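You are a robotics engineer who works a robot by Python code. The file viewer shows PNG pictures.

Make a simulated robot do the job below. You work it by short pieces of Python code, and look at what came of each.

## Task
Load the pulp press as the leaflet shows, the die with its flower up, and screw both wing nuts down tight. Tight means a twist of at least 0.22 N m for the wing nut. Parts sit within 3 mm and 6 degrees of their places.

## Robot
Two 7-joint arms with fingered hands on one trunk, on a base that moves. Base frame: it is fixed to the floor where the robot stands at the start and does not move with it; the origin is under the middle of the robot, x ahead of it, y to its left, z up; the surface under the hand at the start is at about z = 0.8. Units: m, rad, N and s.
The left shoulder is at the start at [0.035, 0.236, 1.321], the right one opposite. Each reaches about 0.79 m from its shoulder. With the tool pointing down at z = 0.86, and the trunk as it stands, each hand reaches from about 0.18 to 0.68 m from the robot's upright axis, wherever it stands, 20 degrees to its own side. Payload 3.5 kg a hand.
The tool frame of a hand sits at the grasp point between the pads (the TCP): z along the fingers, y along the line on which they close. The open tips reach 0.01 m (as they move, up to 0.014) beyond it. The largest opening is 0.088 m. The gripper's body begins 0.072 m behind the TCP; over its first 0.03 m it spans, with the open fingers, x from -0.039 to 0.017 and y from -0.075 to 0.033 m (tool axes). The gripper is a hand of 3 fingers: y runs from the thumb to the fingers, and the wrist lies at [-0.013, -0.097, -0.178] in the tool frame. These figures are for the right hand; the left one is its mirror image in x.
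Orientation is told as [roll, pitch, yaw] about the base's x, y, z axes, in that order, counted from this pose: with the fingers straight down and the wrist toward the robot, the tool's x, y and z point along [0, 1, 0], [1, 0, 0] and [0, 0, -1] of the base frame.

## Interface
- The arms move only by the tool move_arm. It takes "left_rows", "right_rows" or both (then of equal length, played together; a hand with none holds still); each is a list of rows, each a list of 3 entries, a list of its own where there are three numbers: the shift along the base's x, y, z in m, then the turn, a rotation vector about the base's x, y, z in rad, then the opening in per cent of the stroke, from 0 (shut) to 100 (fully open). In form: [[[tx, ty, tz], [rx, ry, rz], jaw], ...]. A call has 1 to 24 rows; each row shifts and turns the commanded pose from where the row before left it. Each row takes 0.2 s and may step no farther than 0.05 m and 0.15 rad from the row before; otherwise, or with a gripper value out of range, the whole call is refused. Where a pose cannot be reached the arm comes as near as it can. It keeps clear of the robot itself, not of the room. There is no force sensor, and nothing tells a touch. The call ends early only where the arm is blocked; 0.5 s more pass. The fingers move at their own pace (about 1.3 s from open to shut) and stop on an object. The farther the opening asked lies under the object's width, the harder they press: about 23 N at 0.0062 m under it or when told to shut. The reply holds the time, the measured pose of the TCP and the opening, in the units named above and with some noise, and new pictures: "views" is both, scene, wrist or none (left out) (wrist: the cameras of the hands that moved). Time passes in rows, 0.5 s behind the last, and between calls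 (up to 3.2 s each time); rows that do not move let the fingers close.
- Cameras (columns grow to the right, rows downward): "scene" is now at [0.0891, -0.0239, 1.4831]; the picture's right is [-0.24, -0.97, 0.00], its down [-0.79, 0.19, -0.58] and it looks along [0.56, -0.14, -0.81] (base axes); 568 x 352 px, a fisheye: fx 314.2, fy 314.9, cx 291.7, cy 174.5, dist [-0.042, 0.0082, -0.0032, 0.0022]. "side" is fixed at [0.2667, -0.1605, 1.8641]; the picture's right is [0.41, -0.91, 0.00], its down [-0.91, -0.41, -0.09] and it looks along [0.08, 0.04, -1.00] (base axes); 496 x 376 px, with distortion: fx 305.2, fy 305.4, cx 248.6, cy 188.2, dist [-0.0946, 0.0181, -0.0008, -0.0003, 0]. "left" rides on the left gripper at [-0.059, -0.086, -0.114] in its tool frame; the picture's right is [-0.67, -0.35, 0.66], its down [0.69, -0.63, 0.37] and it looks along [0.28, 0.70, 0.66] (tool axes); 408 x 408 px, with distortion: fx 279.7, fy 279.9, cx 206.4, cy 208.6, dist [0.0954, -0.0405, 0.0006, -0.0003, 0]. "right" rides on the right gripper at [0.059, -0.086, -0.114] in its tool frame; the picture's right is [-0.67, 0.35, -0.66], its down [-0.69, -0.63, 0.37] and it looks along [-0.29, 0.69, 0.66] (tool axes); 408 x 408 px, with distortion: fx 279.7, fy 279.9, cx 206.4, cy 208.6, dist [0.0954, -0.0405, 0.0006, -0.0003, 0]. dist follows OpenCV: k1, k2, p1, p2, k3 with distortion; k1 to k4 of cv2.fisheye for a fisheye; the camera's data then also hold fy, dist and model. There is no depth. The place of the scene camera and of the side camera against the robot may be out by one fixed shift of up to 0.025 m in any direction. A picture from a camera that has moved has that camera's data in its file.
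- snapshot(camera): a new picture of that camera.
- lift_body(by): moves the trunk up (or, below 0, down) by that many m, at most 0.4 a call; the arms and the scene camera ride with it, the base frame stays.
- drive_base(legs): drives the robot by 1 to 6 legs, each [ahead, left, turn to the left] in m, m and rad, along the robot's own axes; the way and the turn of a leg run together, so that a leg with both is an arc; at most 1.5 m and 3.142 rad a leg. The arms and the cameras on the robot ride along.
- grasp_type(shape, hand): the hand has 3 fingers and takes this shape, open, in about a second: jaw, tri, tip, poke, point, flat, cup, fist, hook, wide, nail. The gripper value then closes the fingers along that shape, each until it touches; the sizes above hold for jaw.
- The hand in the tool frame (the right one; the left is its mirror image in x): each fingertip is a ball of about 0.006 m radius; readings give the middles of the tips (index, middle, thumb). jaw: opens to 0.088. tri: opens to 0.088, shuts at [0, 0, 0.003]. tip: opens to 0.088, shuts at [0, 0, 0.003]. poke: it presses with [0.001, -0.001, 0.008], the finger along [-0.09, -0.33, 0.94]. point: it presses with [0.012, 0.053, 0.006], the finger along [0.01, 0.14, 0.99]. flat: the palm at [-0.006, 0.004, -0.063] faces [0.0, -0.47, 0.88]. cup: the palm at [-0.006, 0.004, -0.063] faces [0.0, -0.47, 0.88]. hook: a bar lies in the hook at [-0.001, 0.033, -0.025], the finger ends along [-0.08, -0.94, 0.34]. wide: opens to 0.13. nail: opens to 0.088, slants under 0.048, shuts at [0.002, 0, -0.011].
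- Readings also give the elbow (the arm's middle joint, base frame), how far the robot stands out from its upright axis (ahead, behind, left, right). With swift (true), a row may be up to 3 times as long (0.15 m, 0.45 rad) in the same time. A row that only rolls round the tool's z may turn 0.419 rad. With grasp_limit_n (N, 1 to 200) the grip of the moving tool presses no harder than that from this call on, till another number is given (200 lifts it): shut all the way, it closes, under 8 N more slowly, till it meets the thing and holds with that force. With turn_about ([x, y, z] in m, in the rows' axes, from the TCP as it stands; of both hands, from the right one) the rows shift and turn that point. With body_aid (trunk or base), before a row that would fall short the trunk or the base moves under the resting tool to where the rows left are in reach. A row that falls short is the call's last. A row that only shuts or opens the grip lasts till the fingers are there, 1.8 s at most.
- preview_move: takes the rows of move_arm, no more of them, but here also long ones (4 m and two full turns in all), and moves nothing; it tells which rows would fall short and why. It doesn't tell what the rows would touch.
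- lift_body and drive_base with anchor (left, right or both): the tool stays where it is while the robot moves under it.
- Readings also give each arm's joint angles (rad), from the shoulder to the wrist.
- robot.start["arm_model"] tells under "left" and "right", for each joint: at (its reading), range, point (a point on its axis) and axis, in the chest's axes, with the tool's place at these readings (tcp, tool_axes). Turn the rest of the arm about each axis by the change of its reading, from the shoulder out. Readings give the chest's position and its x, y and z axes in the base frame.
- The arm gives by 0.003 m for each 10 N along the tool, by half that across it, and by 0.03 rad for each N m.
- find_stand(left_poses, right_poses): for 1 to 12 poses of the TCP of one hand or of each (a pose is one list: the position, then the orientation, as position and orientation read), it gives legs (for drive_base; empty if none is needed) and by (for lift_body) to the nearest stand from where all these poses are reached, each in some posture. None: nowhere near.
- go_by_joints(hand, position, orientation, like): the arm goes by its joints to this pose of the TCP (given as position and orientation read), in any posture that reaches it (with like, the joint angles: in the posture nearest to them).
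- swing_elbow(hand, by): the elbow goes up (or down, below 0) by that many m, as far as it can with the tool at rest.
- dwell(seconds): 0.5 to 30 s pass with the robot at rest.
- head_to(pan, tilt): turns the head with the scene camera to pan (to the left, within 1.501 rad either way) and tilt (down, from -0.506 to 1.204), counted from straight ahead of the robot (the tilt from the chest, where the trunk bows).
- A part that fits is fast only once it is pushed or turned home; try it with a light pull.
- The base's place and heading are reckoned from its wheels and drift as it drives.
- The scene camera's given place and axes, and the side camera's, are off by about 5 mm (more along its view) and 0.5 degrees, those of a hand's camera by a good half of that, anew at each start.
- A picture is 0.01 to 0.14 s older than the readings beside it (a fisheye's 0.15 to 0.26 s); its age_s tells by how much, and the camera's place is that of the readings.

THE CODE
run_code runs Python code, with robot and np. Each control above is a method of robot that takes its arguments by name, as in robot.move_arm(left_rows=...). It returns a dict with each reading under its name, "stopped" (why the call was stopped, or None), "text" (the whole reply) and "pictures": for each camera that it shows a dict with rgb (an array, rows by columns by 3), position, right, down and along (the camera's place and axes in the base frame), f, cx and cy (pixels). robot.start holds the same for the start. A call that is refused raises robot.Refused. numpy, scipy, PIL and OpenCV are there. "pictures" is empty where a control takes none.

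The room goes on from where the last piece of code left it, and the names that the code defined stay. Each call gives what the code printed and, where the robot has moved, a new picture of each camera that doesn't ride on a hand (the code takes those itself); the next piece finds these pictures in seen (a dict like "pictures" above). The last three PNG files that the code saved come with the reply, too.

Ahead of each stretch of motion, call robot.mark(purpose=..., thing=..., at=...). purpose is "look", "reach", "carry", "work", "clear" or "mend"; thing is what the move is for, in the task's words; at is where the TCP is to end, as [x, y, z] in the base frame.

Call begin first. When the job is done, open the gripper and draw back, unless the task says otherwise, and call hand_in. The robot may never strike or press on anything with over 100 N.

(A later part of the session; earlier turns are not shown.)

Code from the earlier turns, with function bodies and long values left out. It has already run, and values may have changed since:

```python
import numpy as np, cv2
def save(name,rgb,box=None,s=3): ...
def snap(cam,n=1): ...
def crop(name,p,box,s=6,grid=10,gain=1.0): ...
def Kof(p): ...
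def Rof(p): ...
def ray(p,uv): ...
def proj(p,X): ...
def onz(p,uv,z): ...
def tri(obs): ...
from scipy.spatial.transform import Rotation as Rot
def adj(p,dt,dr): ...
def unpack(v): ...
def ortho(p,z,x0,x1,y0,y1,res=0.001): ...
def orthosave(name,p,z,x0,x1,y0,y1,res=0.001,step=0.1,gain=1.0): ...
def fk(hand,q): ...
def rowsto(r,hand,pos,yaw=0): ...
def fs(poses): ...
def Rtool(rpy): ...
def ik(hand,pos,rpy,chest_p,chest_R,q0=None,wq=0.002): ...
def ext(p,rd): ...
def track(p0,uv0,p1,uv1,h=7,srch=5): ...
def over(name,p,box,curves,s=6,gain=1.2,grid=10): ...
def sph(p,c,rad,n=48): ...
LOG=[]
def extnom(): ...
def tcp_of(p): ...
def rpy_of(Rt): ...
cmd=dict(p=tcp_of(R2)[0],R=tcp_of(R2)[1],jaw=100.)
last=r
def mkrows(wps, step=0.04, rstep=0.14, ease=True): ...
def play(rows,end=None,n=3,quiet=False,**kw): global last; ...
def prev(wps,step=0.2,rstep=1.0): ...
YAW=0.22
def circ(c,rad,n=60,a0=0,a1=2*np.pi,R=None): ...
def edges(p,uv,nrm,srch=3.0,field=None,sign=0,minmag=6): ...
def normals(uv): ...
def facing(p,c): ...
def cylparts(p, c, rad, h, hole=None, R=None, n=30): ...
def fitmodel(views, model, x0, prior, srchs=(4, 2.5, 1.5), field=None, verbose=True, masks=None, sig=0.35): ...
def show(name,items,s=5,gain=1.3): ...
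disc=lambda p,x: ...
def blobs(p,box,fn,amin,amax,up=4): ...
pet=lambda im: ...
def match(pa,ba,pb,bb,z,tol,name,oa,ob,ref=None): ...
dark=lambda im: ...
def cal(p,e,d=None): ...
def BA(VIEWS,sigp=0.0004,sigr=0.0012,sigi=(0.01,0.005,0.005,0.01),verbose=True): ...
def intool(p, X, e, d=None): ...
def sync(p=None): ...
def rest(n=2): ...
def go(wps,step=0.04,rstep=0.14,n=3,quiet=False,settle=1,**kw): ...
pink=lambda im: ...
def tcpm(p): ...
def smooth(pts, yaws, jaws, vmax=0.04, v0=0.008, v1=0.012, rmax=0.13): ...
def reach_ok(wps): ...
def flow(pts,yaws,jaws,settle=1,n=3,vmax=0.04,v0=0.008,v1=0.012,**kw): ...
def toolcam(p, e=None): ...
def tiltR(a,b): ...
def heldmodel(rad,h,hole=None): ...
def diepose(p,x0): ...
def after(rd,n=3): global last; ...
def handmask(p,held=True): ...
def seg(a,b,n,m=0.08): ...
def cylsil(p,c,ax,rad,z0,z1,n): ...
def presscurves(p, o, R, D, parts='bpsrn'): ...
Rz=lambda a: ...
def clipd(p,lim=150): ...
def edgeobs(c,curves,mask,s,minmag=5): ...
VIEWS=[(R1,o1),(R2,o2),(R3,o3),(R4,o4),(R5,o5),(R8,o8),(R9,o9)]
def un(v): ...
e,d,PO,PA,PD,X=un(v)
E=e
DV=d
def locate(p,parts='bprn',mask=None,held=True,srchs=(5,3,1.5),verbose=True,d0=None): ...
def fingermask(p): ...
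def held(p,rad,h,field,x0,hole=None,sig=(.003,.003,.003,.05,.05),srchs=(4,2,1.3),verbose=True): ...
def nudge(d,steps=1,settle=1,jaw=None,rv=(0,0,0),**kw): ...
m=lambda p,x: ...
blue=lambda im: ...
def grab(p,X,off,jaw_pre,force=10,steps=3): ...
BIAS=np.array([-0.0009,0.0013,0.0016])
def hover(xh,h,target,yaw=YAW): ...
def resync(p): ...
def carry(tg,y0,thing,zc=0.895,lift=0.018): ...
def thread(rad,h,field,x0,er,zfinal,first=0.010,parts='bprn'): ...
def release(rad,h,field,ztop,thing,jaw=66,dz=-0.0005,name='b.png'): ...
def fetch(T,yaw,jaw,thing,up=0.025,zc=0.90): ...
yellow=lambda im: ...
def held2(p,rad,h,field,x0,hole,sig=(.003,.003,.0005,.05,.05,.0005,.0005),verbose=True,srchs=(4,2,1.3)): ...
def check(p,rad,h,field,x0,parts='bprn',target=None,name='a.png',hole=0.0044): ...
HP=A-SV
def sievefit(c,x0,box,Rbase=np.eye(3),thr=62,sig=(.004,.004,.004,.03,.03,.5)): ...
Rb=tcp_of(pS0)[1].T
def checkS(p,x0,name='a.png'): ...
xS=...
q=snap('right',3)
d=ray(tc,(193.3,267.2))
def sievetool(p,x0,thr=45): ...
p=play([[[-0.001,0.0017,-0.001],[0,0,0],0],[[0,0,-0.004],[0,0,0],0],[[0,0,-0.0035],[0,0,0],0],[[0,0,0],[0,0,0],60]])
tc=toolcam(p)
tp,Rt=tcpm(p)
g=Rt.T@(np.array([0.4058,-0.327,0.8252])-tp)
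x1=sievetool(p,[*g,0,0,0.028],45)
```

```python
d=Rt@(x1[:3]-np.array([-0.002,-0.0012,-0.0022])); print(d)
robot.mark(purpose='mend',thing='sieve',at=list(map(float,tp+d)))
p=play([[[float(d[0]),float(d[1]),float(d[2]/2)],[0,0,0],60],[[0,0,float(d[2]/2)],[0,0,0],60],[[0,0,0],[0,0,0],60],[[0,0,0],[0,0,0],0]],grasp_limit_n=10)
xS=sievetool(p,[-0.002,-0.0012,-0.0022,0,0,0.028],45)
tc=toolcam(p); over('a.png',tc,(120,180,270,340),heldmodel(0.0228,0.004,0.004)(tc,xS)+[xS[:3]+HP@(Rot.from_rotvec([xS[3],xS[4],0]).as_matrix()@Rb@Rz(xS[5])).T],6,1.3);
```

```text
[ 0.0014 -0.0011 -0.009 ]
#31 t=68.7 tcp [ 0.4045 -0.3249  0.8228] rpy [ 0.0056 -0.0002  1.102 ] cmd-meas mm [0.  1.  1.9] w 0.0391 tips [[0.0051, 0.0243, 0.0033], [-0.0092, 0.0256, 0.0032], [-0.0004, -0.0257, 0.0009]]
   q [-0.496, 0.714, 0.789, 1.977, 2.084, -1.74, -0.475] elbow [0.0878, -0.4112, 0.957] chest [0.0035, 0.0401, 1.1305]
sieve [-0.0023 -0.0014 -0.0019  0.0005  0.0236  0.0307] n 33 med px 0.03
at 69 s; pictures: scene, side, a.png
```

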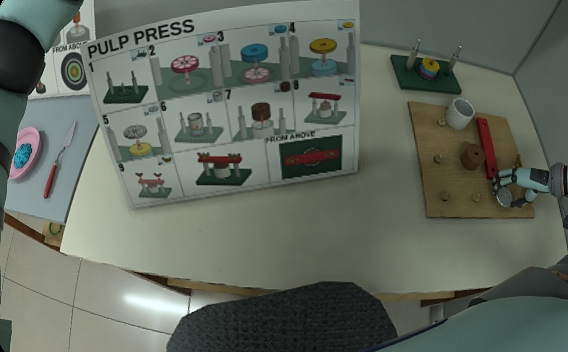

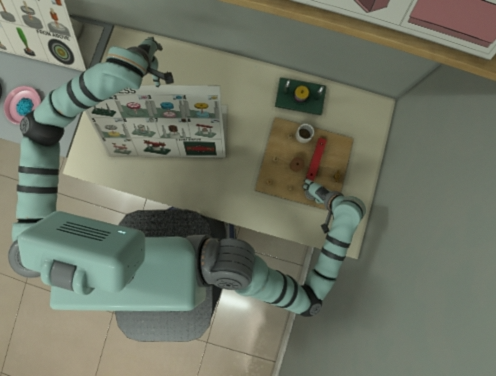

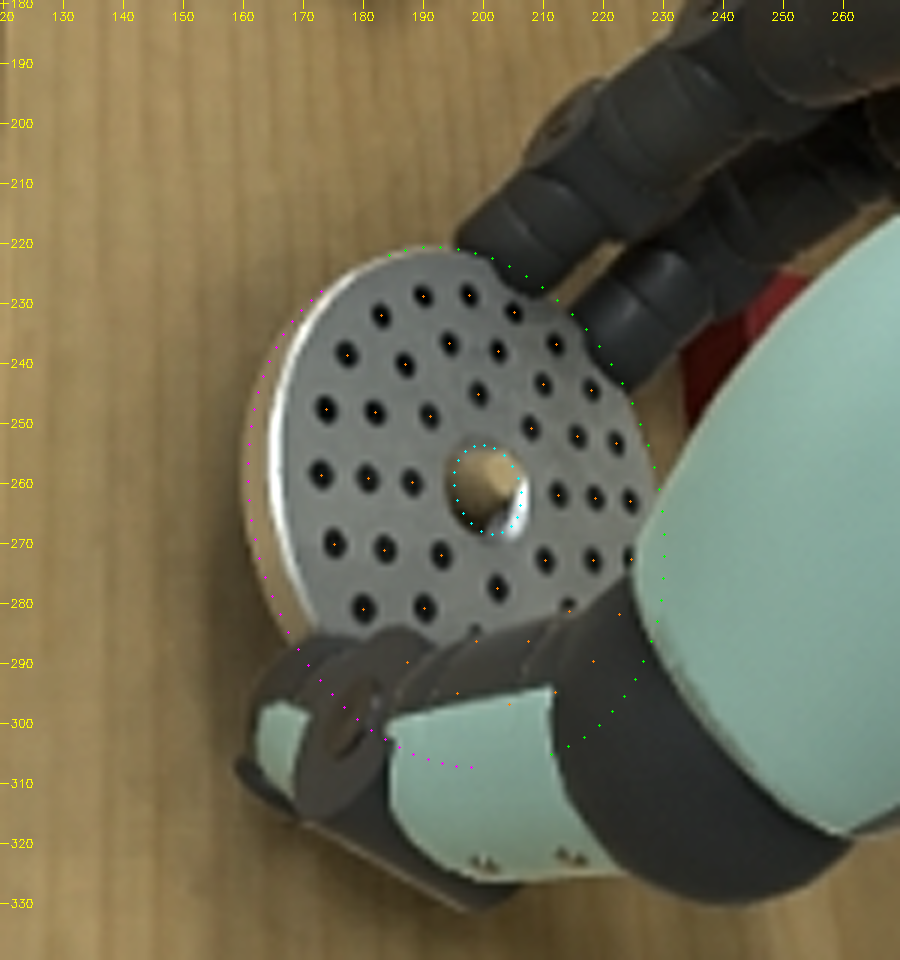

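```python
robot.mark(purpose='carry',thing='sieve',at=[0.716,-0.157,0.878])
p=play([[[0,0,0.004],[0,0,0],0],[[0,0,0.005],[0,0,0],0],[[0,0,0.007],[0,0,0],0]])
x1=sievetool(p,xS)
if np.linalg.norm(x1[:3]-xS[:3])<0.002 and np.hypot(*x1[3:5])<0.08:
    resync(p)
    xS=x1; tg=hover(xS,0.0037,PO+[0.0005,0.0005,0.056]); print(tg)
    p=carry(tg,1.1,'sieve',lift=0.008)
    xS,er,Rp=checkS(p,xS)
else: crop('a.png',p,(120,180,270,340),6)
```

```text
#32 t=69.8 tcp [ 0.4052 -0.3236  0.8393] rpy [ 0.0062 -0.0027  1.1024] cmd-meas mm [-0.6 -0.3  1.4] w 0.0387 tips [[0.0051, 0.0243, 0.0033], [-0.0099, 0.0262, 0.0031], [-0.0004, -0.0257, 0.0009]]
   q [-0.51, 0.737, 0.82, 2.002, 2.121, -1.756, -0.433] elbow [0.0885, -0.4164, 0.9648] chest [0.0037, 0.0401, 1.13]
sieve [-0.0023 -0.0017 -0.0018  0.0019  0.0269  0.0201] n 32 med px 0.03
[ 0.7161 -0.1567  0.8771]
#33 t=73.1 tcp [ 0.7159 -0.1568  0.8753] rpy [-0.0002  0.0037  0.2141] cmd-meas mm [0.2 0.2 1.8] w 0.0384 tips [[0.0051, 0.0243, 0.0033], [-0.0099, 0.0262, 0.0031], [-0.0003, -0.0262, 0.004]]
   q [0.607, 0.991, -0.073, 1.445, 1.216, -1.48, 0.763] elbow [0.3679, -0.3142, 0.9924] chest [0.0053, 0.0401, 1.1304]
locate d [-1.8  0.3  0.5  0.5  0.5  0.6] n 121 med 0.16 tcp [ 0.7153 -0.156   0.8738] rpy [0.0001 0.0029 0.2139] minus reading mm [-0.5  0.9 -1.7]
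sieve [-0.0029 -0.0018 -0.0017  0.0019  0.0308  0.0311] n 32 med px 0.03
bottom minus target mm [-0.7  0.7 52.9] axis [ 0.0113 -0.0292  0.9995]
at 73 s; pictures: scene, side, a.png
```

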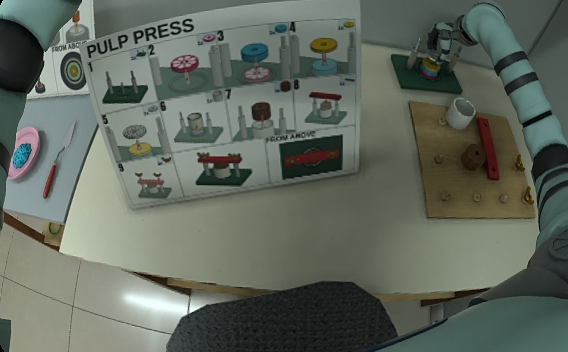

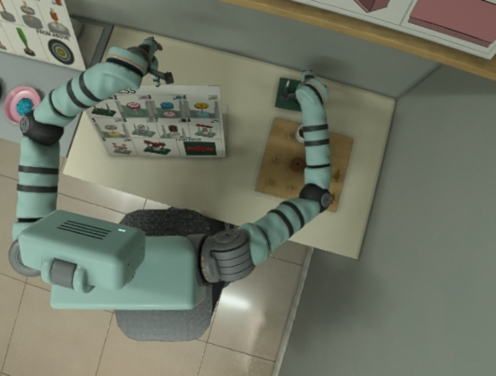

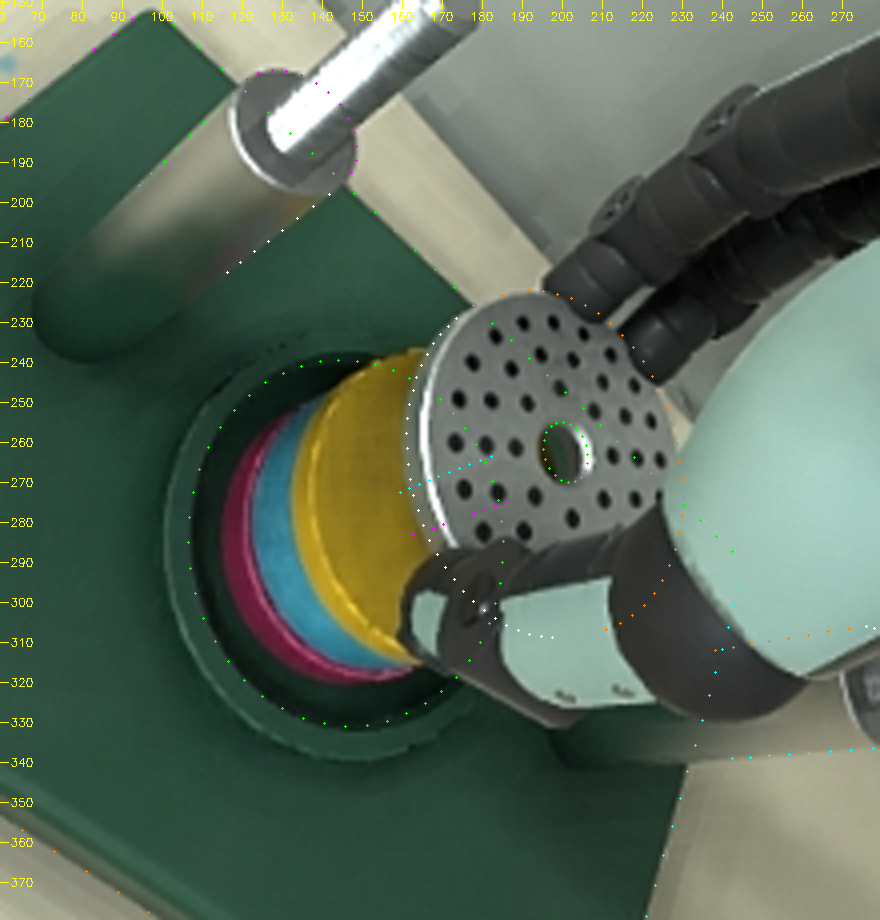

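```python
z0=er[2]
p=play([[[float(-er[0]),float(-er[1]),-0.002],[0,0,0],0],[[0,0,-0.004],[0,0,0],0],[[0,0,-0.004],[0,0,0],0]])
xS,er,Rp=checkS(p,xS,'b.png')
if abs(z0-er[2]-0.01)<0.0025 and np.hypot(*Rp[:2,2])<0.08:
    dz=er[2]-0.0305
    p=play([[[float(-er[0]/2),float(-er[1]/2),float(-dz*0.6)],[0,0,0],0],[[0,0,float(-dz*0.4)],[0,0,0],0]])
    xS,er,Rp=checkS(p,xS)
```

```text
#34 t=74.0 tcp [ 0.715  -0.1568  0.868 ] rpy [-0.0001  0.005   0.2145] cmd-meas mm [ 1.9 -0.6 -0.9] w 0.0384 tips [[0.0051, 0.0243, 0.0033], [-0.0099, 0.0262, 0.0031], [-0.0003, -0.0262, 0.004]]
   q [0.593, 0.983, -0.077, 1.44, 1.199, -1.456, 0.75] elbow [0.3651, -0.3139, 0.9857] chest [0.0055, 0.0401, 1.1304]
locate d [-2.3  1.5  2.1  1.1  1.9  0.4] n 122 med 0.18 tcp [ 0.7149 -0.157   0.8648] rpy [-0.0007  0.0029  0.2142] minus reading mm [-0.1 -0.2 -2.8]
sieve [-0.0029 -0.0018 -0.0017  0.0021  0.031   0.0308] n 30 med px 0.03
bottom minus target mm [-1.2 -0.3 44. ] axis [ 0.0113 -0.0285  0.9995]
#35 t=74.9 tcp [ 0.7156 -0.1563  0.854 ] rpy [0.0013 0.005  0.2149] cmd-meas mm [ 1.9 -1.  -0.3] w 0.0384 tips [[0.0051, 0.0243, 0.0033], [-0.0099, 0.0262, 0.0031], [-0.0003, -0.0262, 0.004]]
   q [0.588, 0.965, -0.086, 1.419, 1.173, -1.421, 0.731] elbow [0.3641, -0.3114, 0.983] chest [0.0054, 0.0402, 1.1304]
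locate d [-1.8  0.7  1.7  0.4  2.4  0.7] n 119 med 0.22 tcp [ 0.7158 -0.1562  0.8516] rpy [0.0004 0.0029 0.2139] minus reading mm [ 0.3  0.4 -2.1]
sieve [-0.003  -0.0017 -0.0016  0.0024  0.0313  0.0312] n 30 med px 0.04
bottom minus target mm [-0.2  0.6 30.8] axis [ 0.012  -0.0299  0.9995]
at 75 s; pictures: scene, side, b.png, a.png
```

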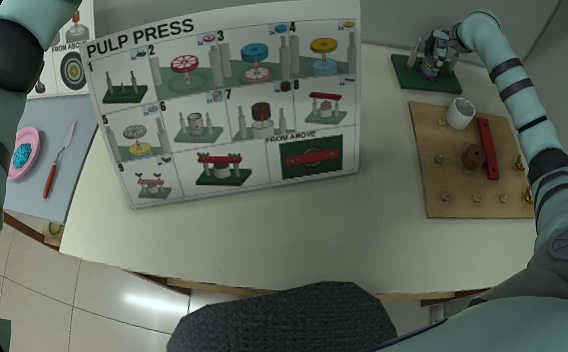

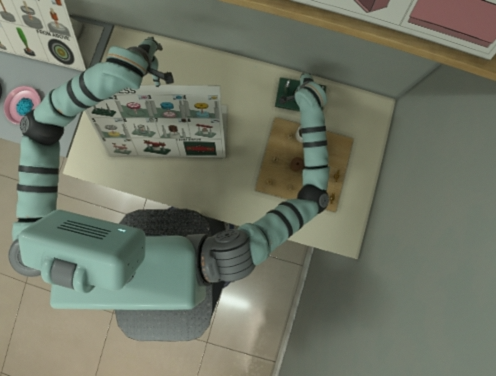

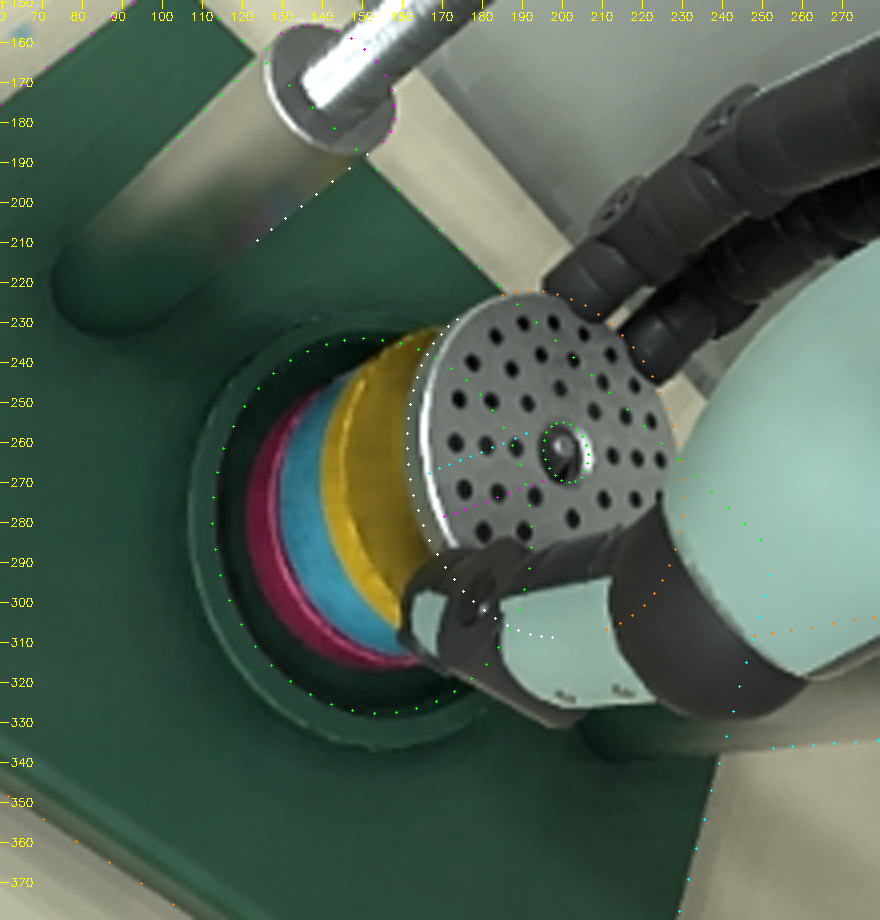

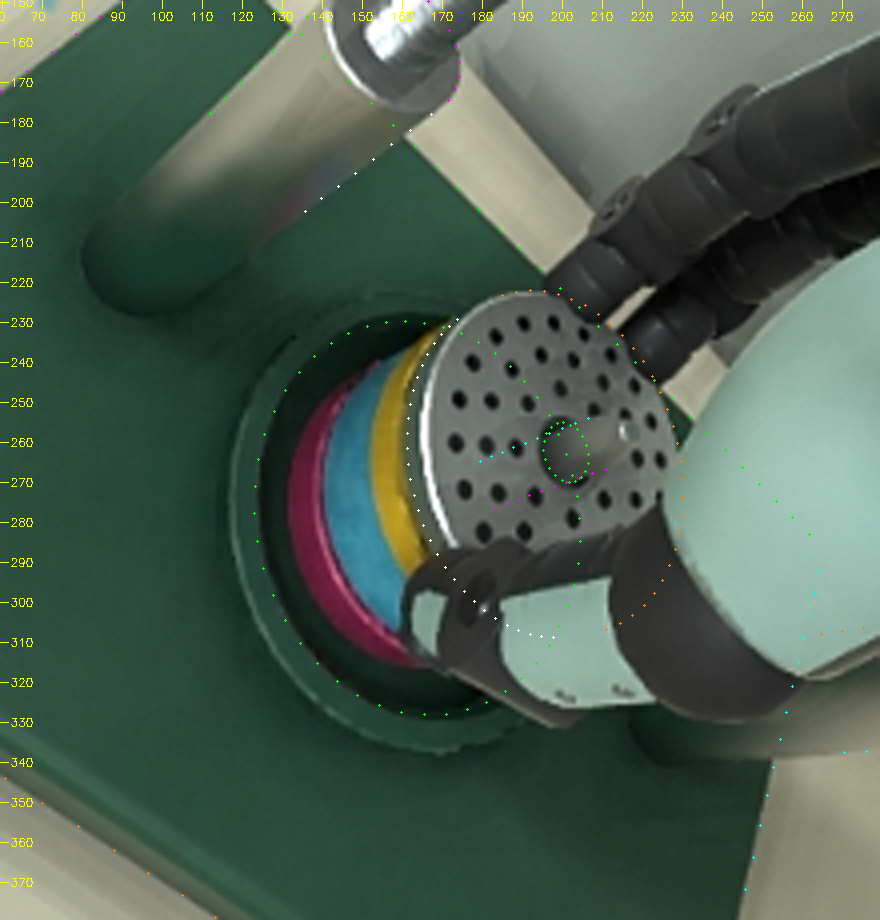

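```python
robot.mark(purpose='clear',thing='sieve',at=list(map(float,cmd['p']+[0,0,0.03])))
p=play([[[0,0,-0.001],[0,0,0],0],[[0,0,0],[0,0,0],66]])
c,tp,Rt=locate(p); x1=sievetool(p,xS+[0,0,0.001,0,-0.03,0]); print('sieve top - PO',(tp+Rt@x1[:3]-PO)*1e3,(Rt@tiltR(x1[3],x1[4]))[:,2])
crop('b.png',p,(100,180,280,360),5,gain=1.4)
def tube(p,c,ro,ri,h,R=None,n=36):
    R_=np.eye(3) if R is None else R
    return cylparts(p,c,ro,h,None,R,n)+[circ(c,ri,n,0,2*np.pi,R)]+cylsil(p,np.array(c),R_[:,2],ro,-h+0.003,-0.003,10)
cs=[cal(VIEWS[i][0],E,DV[i]) for i in (0,1,2,6)]
x0=np.r_[0.584,-0.2228,0.856,0.0285,0.025,0.048]
ms=lambda p,x: tube(p,x[:3],x[3],x[4],x[5])
xsl=fitmodel(cs,ms,x0,lambda x:(x-x0)/0.005,srchs=(3,2,1.3))
show('a.png',[(c,ms(c,xsl)) for c in cs],4,1.0)
```

```text
#36 t=76.2 tcp [ 0.7162 -0.1572  0.8534] rpy [-0.0004  0.003   0.2145] cmd-meas mm [ 1.2 -0.1 -0.8] w 0.0574 tips [[0.005, 0.0337, 0.0027], [-0.0101, 0.0335, 0.0036], [0.0004, -0.0351, 0.0024]]
   q [0.588, 0.965, -0.086, 1.415, 1.173, -1.417, 0.728] elbow [0.3641, -0.3114, 0.983] chest [0.0054, 0.0402, 1.1304]
locate d [-1.6  0.4  1.2  0.6  1.1  1.2] n 115 med 0.19 tcp [ 0.7163 -0.1568  0.8515] rpy [-0.      0.0015  0.2137] minus reading mm [-0.1  0.2 -1.9]
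sieve [-0.0028 -0.0017 -0.0008  0.0048  0.009   0.0354] n 34 med px 0.03
sieve top - PO [-0.6838  0.3969 35.9787] [ 0.008  -0.0074  0.9999]
fit [ 0.5858 -0.2235  0.8556  0.028   0.0242  0.0442] n 439 med px 0.19
at 76 s; pictures: scene, side, b.png, a.png
```

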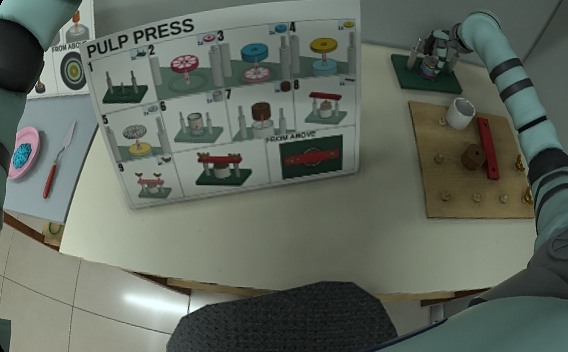

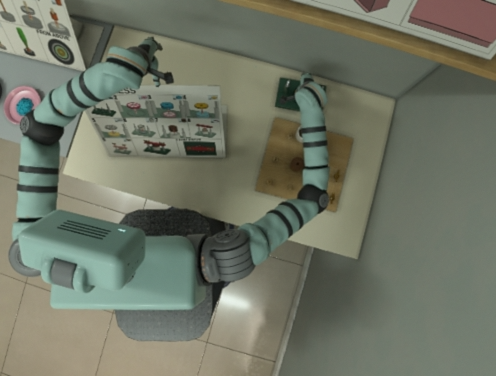

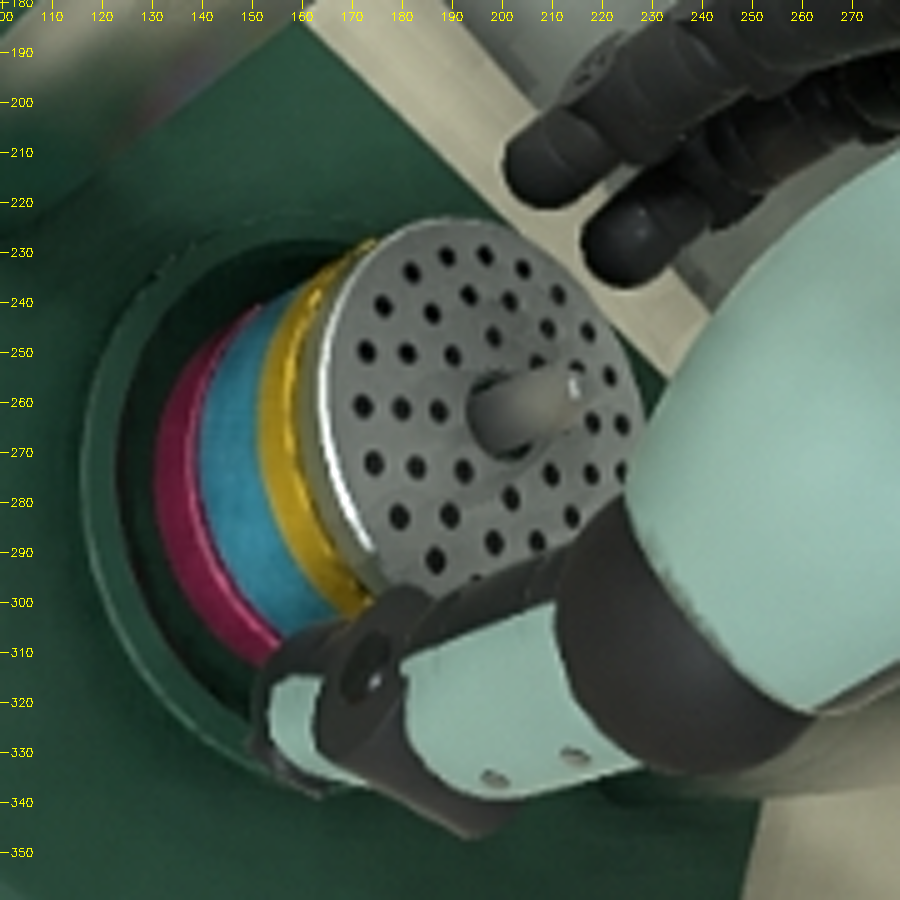

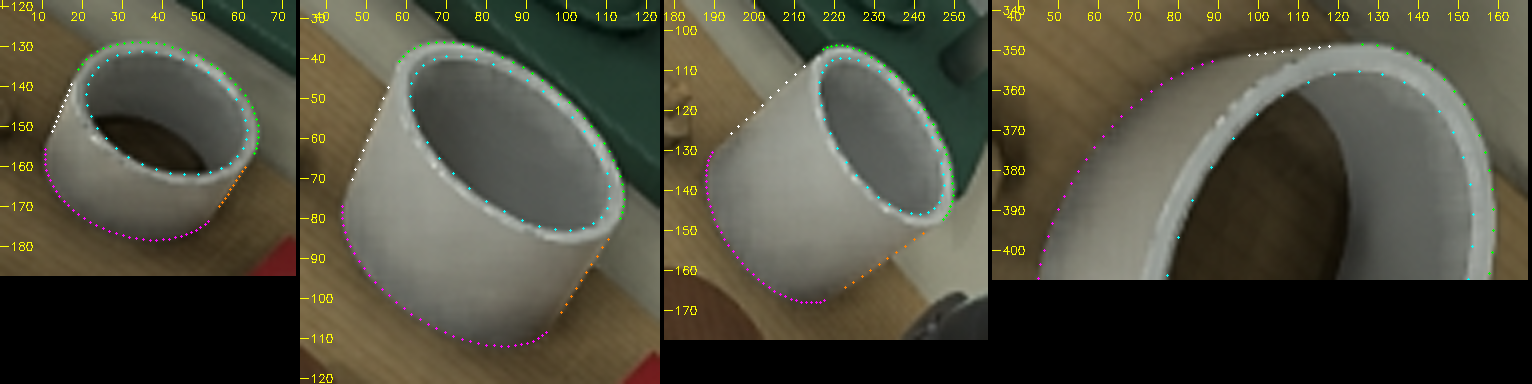

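```python
resync(p); c0=cmd['p'].copy(); T=xsl[:3]+[0.001,0.002,0]
robot.mark(purpose='reach',thing='sleeve',at=list(map(float,T+[0,0,0.02])))
p=flow([c0+[0,0,0.022],c0+[-0.025,-0.006,0.037],T+[0.035,0.015,0.033],T+[0,0,0.02]],[YAW]*4,[68,74,82,82],v0=0.012,v1=0.012)
c=cal(p,E); x0=xsl.copy()
xx=fitmodel([c],ms,x0,lambda x:(x-x0)/[.003,.003,.0015,.0002,.0002,.0004],srchs=(5,3,1.5),masks=[fingermask(p)])
over('a.png',c,(70,170,290,380),ms(c,xx),5,1.1);
```

```text
#37 t=78.1 tcp [ 0.5859 -0.2198  0.8753] rpy [0.0008 0.0011 0.2232] cmd-meas mm [ 0.8 -1.7  0.3] w 0.0733 tips [[0.0043, 0.0426, 0.0028], [-0.0103, 0.0422, 0.0031], [0.0003, -0.0431, 0.0019]]
   q [0.003, 1.094, 0.284, 1.976, 1.318, -1.487, 0.888] elbow [0.2569, -0.4047, 0.9901] chest [0.0048, 0.0397, 1.1307]
fit [ 0.5863 -0.2231  0.8554  0.0281  0.024   0.0442] n 101 med px 0.13
at 78 s; pictures: scene, side, a.png
```

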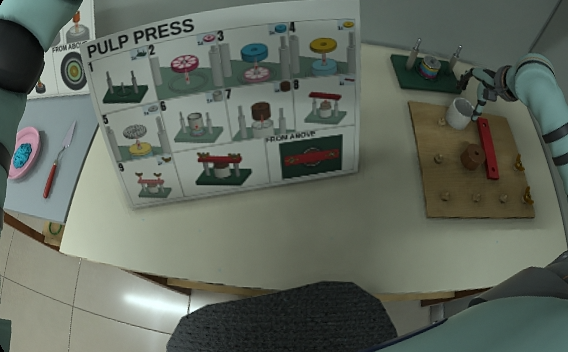

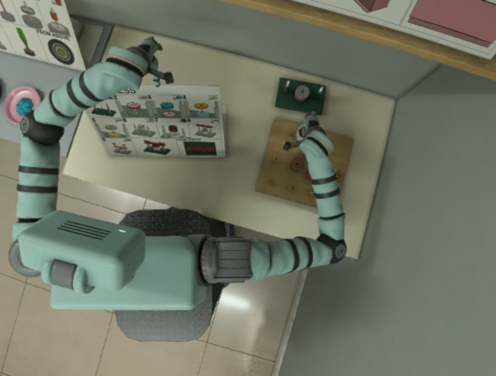

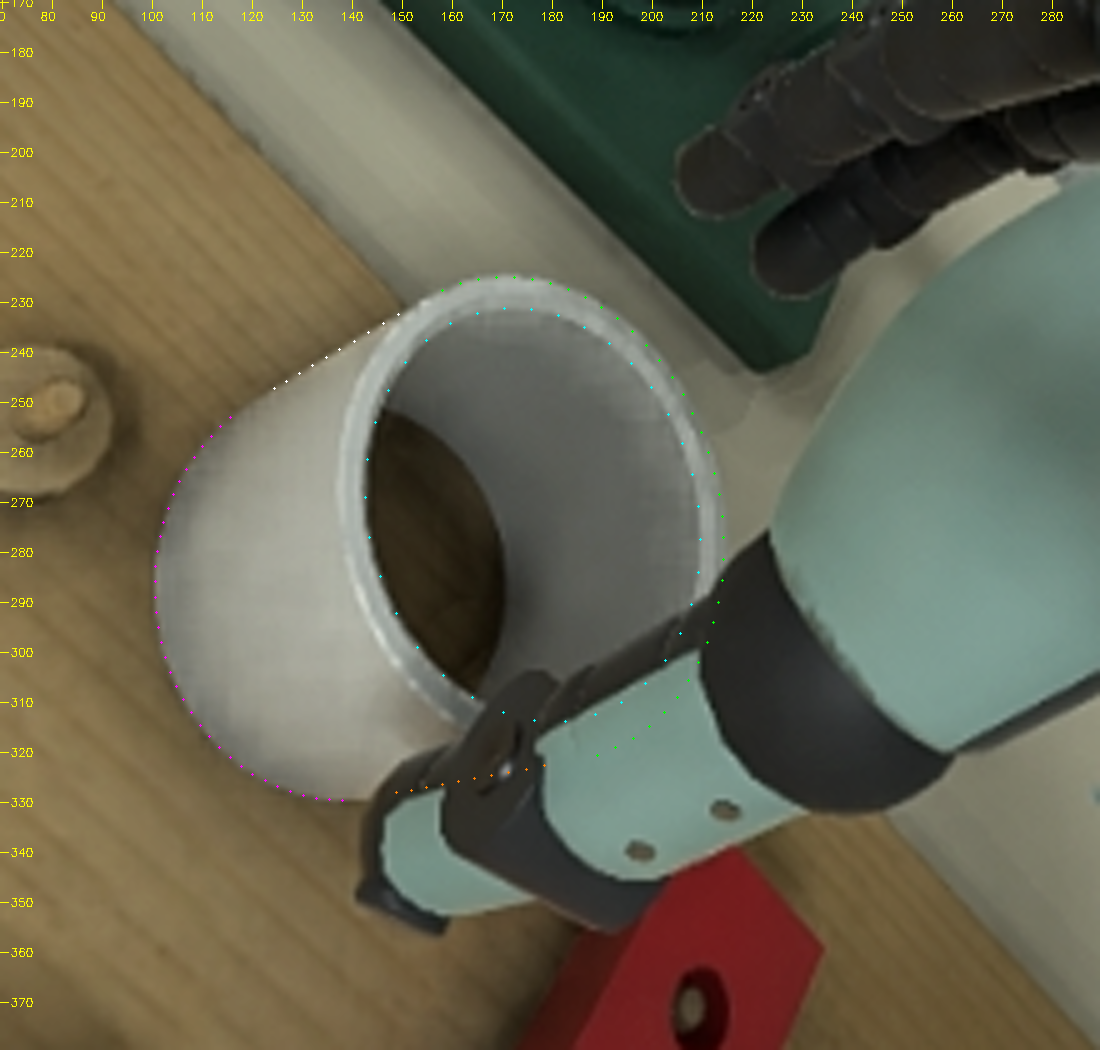

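```python
p=grab(p,xx[:3],[-0.002,-0.0012,-0.010],74,force=10)
mt=lambda p,x: tube(p,x[:3],0.0281,0.0241,0.0442,tiltR(x[3],x[4]))
def heldT(p,x0,srchs=(4,2,1.3)):
    tc=toolcam(p); x0=np.array(x0,float)
    return fitmodel([tc],mt,x0,lambda x:(x-x0)/[.003,.003,.002,.05,.05],srchs=srchs,masks=[fingermask(p)])
xT=heldT(p,[-0.002,-0.0012,-0.010,0,0])
tc=toolcam(p); over('a.png',tc,(100,180,280,350),mt(tc,xT),6,1.1);
```

```text
delta mm [  1.0867  -1.148  -29.9046]
#38 t=81.3 tcp [ 0.5878 -0.2222  0.8459] rpy [-0.0003  0.0019  0.2213] cmd-meas mm [ 0.1 -0.4 -0.2] w 0.0493 tips [[0.0053, 0.0286, 0.0031], [-0.0099, 0.0284, 0.0034], [0.0, -0.0328, 0.0023]]
   q [-0.003, 1.038, 0.244, 1.939, 1.239, -1.422, 0.833] elbow [0.248, -0.3993, 0.9761] chest [0.0046, 0.0402, 1.1297]
fit [-0.0019 -0.0018 -0.0092  0.0039  0.0035] n 62 med px 0.07
at 81 s; pictures: scene, side, a.png
```

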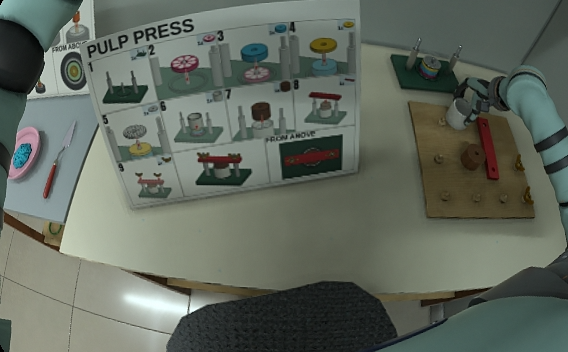

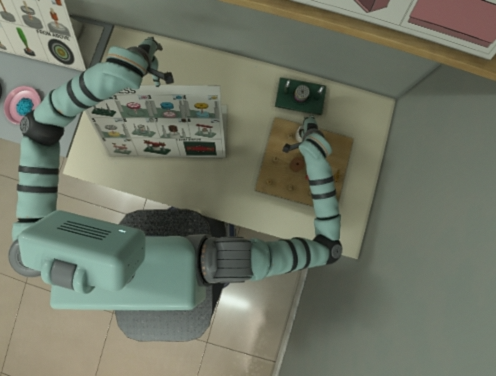

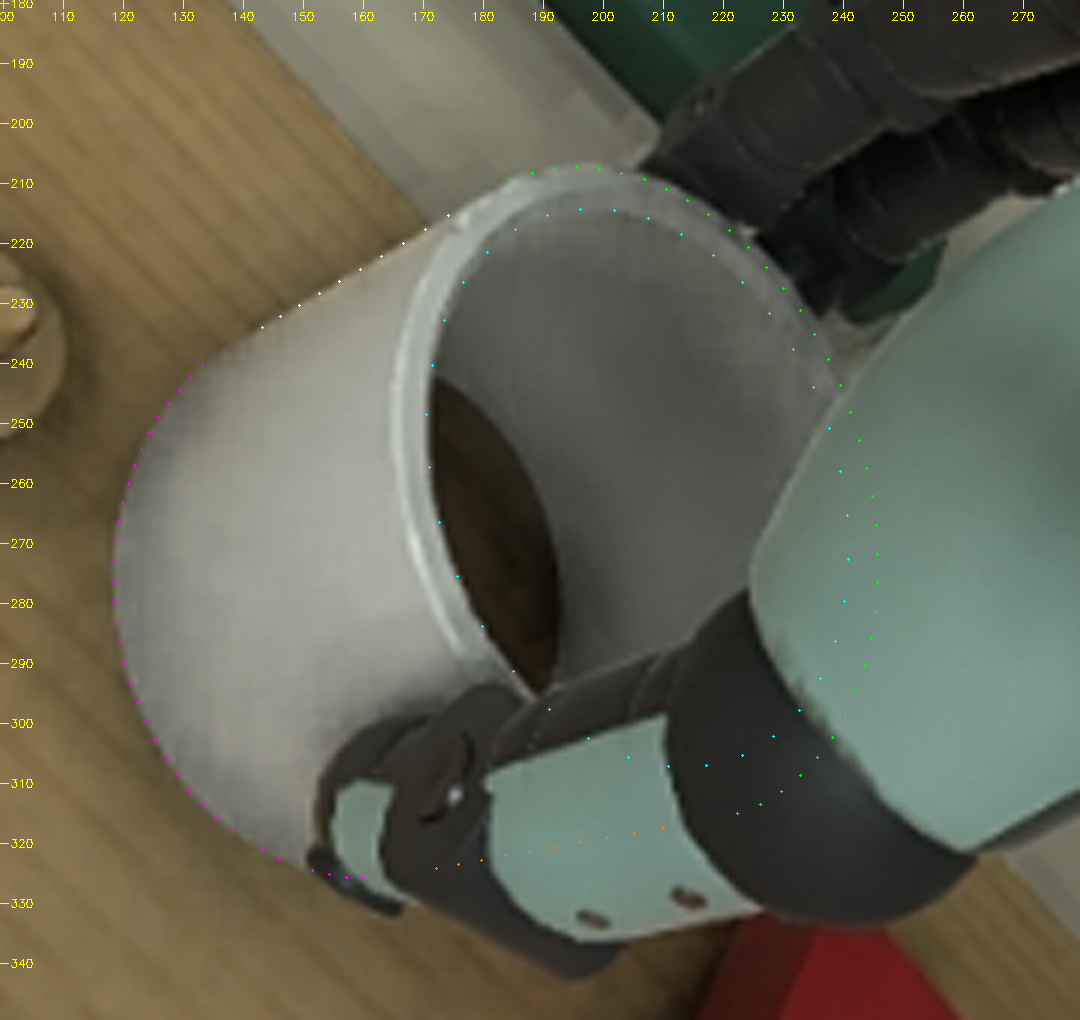

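```python
def checkT(p,x0,name='a.png',parts='bp'):
    mk=handmask(p).astype(np.uint8); tc=toolcam(p); cv2.fillPoly(mk,[cv2.convexHull(np.int32(proj(tc,np.concatenate([circ(x0[:3],0.031),circ(x0[:3]+[0,0,0.046],0.031)]))))],1)
    c,tp,Rt=locate(p,parts,mask=mk.astype(bool)); xh=heldT(p,x0); Rp=Rt@tiltR(xh[3],xh[4]); top=tp+Rt@xh[:3]; bot=top+Rt@BIAS*0.6-Rp[:,2]*0.045
    print('bottom minus target mm',np.round((bot-PO)*1e3,1),'axis',Rp[:,2])
    over(name,c,(50,150,280,380),presscurves(c,PO,Rz(PA),PD,parts)+tube(c,top,0.0281,0.0241,0.0442,Rp),4,1.2)
    return xh,bot-PO,Rp
resync(p); c0=cmd['p'].copy(); back=np.array([np.cos(YAW),np.sin(YAW),0])
tg=hover(xT,0.0437,PO+[0.0005,0.0005,0.0545]); print(tg)
robot.mark(purpose='carry',thing='sleeve',at=list(map(float,tg)))
p=flow([c0+[0,0,0.015],c0+[0.015,0.015,0.048],tg-0.065*back+[0,0,0.007],tg-0.01*back+[0,0,0.004],tg],[YAW]*5,[0]*5,v0=0.008,v1=0.005)
xT,er,Rp=checkT(p,xT)
```

```text
[ 0.7164 -0.1571  0.9082]
#39 t=83.6 tcp [ 0.7174 -0.1593  0.9061] rpy [-0.      0.0006  0.2226] cmd-meas mm [-1.   2.2  2.1] w 0.0492 tips [[0.0053, 0.0286, 0.0031], [-0.0099, 0.0284, 0.0034], [0.0, -0.0328, 0.0023]]
   q [0.644, 1.038, -0.072, 1.457, 1.285, -1.534, 0.778] elbow [0.3758, -0.3172, 1.0101] chest [0.0053, 0.0394, 1.1312]
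locate d [-1.  -0.2  0.8  2.   1.7  0.6] n 80 med 0.13 tcp [ 0.7179 -0.1585  0.9053] rpy [ 0.0001 -0.0021  0.2228] minus reading mm [ 0.6  0.4 -1.2]
fit [-0.0025 -0.0017 -0.0087  0.0052  0.0181] n 61 med px 0.08
bottom minus target mm [ 1.5 -0.6 51.7] axis [ 0.007  -0.0171  0.9998]
at 84 s; pictures: scene, side, a.png
```

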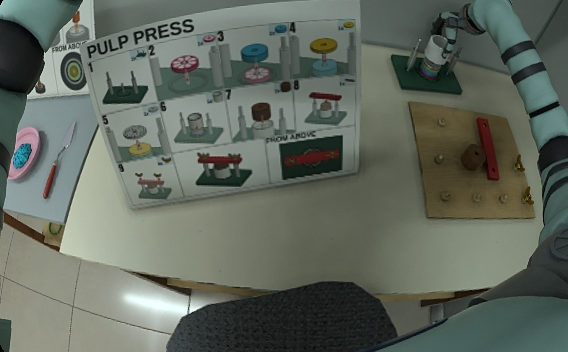

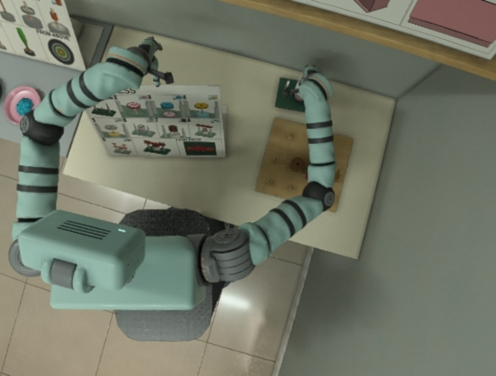

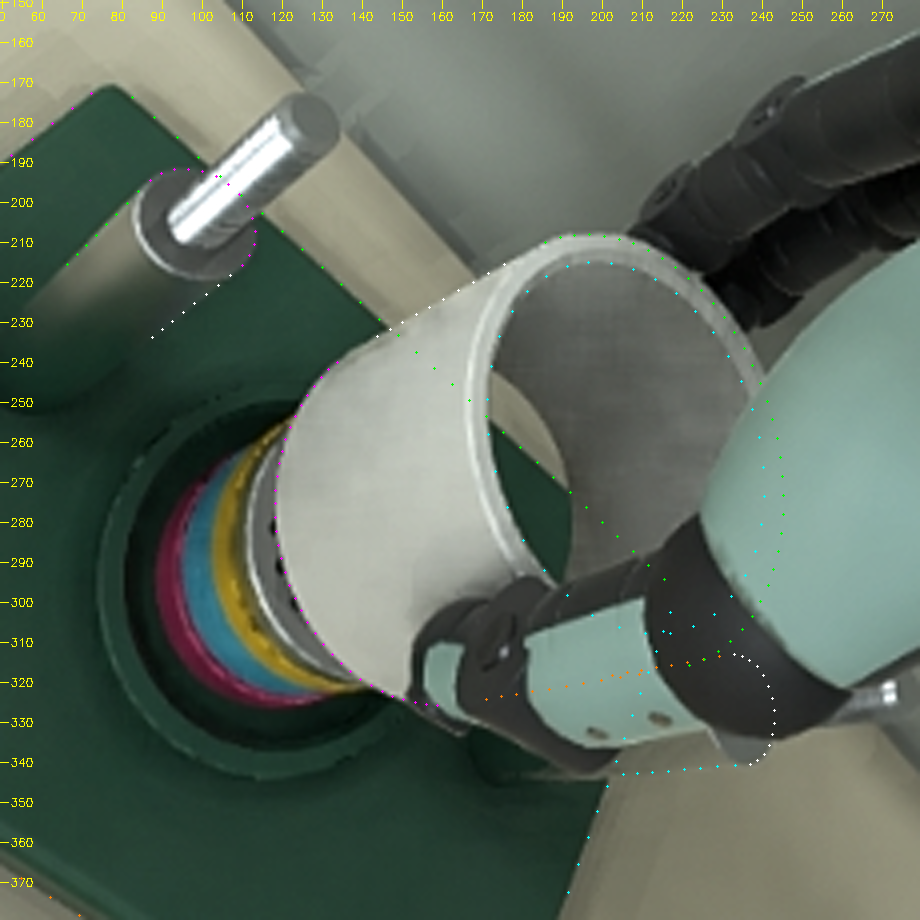

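```python
rv=np.array([Rp[1,2],-Rp[0,2],0])*0.8; db=np.cross(rv,[0,0,-0.036])
p=nudge([-er[0]-db[0],-er[1]-db[1],-(er[2]-0.0385)],steps=2,rv=rv)
xT,er,Rp=checkT(p,xT)
```

```text
#40 t=84.4 tcp [ 0.7143 -0.1583  0.8934] rpy [-0.0136 -0.0083  0.223 ] cmd-meas mm [0.5 2.4 1.7] w 0.0493 tips [[0.0053, 0.0286, 0.0031], [-0.0092, 0.0294, 0.0036], [-0.0018, -0.0327, 0.0034]]
   q [0.616, 1.025, -0.079, 1.473, 1.243, -1.501, 0.778] elbow [0.368, -0.3169, 1.0013] chest [0.0052, 0.0394, 1.1312]
locate d [-2.1 -0.4  1.7  1.4  1.2  0.1] n 90 med 0.15 tcp [ 0.715  -0.157   0.8912] rpy [-0.0138 -0.0101  0.2235] minus reading mm [-0.1  0.8 -1.9]
fit [-0.0028 -0.0021 -0.0094  0.0037  0.0186] n 61 med px 0.07
bottom minus target mm [-1.4  0.2 38.3] axis [-0.0052 -0.0061  1.    ]
at 84 s; pictures: scene, side, a.png
```

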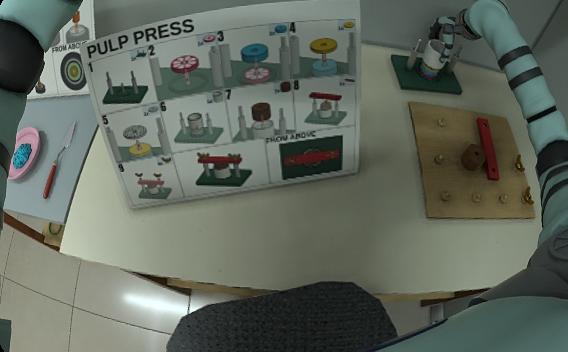

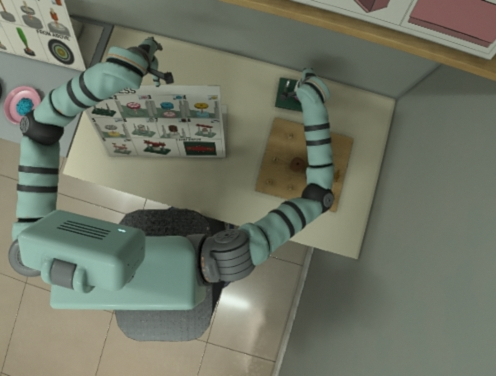

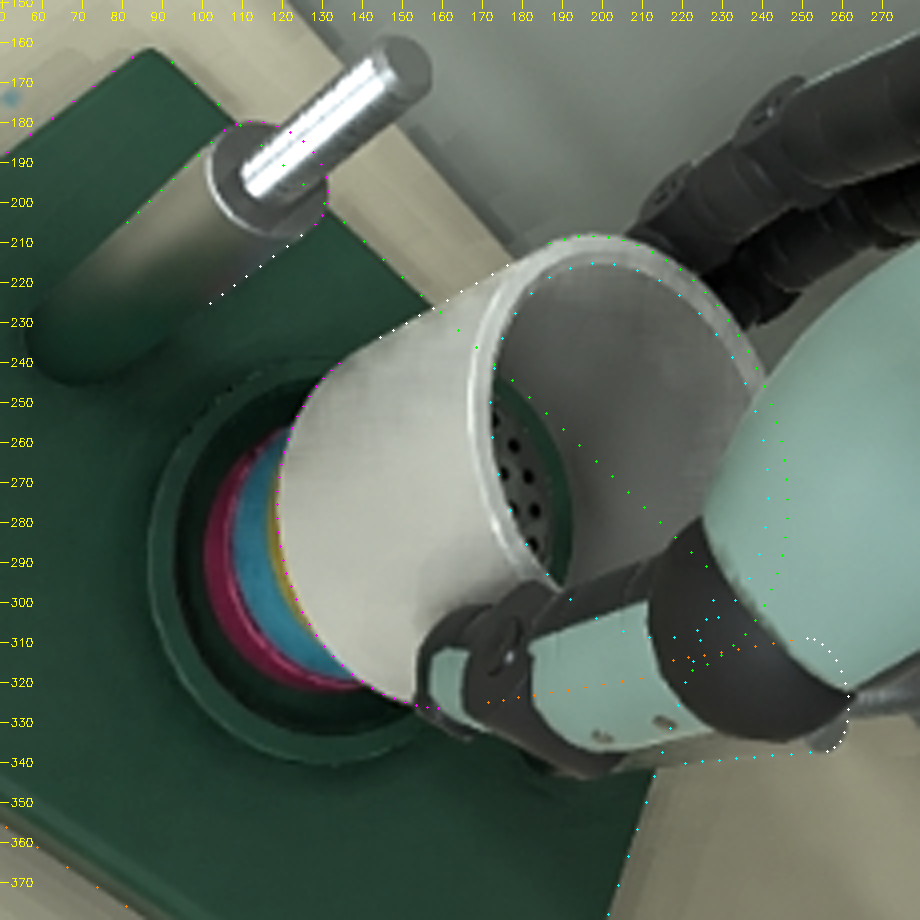

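```python
z0=er[2]
p=play([[[0.0012,-0.0001,-0.001],[0,0,0],0],[[0,0,-0.003],[0,0,0],0],[[0,0,-0.004],[0,0,0],0]])
xT,er,Rp=checkT(p,xT,'b.png')
if abs(z0-er[2]-0.008)<0.002 and np.hypot(*Rp[:2,2])<0.04:
    dz=er[2]-0.017
    p=play([[[float(-er[0]/2),float(-er[1]/2),float(-dz/3)],[0,0,0],0]]+[[[0,0,float(-dz/3)],[0,0,0],0]]*2)
    xT,er,Rp=checkT(p,xT)
```

```text
#41 t=85.5 tcp [ 0.7156 -0.158   0.8861] rpy [-0.014  -0.0074  0.223 ] cmd-meas mm [0.4 1.9 0.9] w 0.0493 tips [[0.0053, 0.0286, 0.0031], [-0.0092, 0.0294, 0.0036], [-0.0018, -0.0327, 0.0034]]
   q [0.614, 1.012, -0.086, 1.461, 1.225, -1.482, 0.768] elbow [0.3696, -0.3167, 0.9986] chest [0.0053, 0.0395, 1.1312]
locate d [-2.6 -1.   1.5  0.7  1.   0.2] n 91 med 0.11 tcp [ 0.7161 -0.1558  0.8839] rpy [-0.0143 -0.0086  0.223 ] minus reading mm [ 0.2  1.2 -1.9]
fit [-0.0024 -0.0022 -0.0096  0.001  -0.0069] n 63 med px 0.08
bottom minus target mm [-0.1  0.5 31.2] axis [-0.0122  0.019   0.9997]
#42 t=86.6 tcp [ 0.7176 -0.1569  0.871 ] rpy [-0.0144 -0.0095  0.2237] cmd-meas mm [-1.6  0.5  1.9] w 0.0492 tips [[0.0053, 0.0286, 0.0031], [-0.0092, 0.0294, 0.0036], [0.0001, -0.033, 0.0031]]
   q [0.599, 0.995, -0.093, 1.443, 1.194, -1.44, 0.745] elbow [0.3641, -0.3146, 0.9902] chest [0.0053, 0.0394, 1.1312]
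locate d [-2.1  0.9  0.9  0.1 -0.1  0.9] n 91 med 0.12 tcp [ 0.7169 -0.1565  0.8686] rpy [-0.0138 -0.0097  0.2232] minus reading mm [-0.2 -0.2 -2.4]
fit [-0.0021 -0.0023 -0.0094 -0.0006  0.0052] n 63 med px 0.06
bottom minus target mm [ 0.5  0.7 15.8] axis [-0.012   0.0061  0.9999]
at 87 s; pictures: scene, side, b.png, a.png
```

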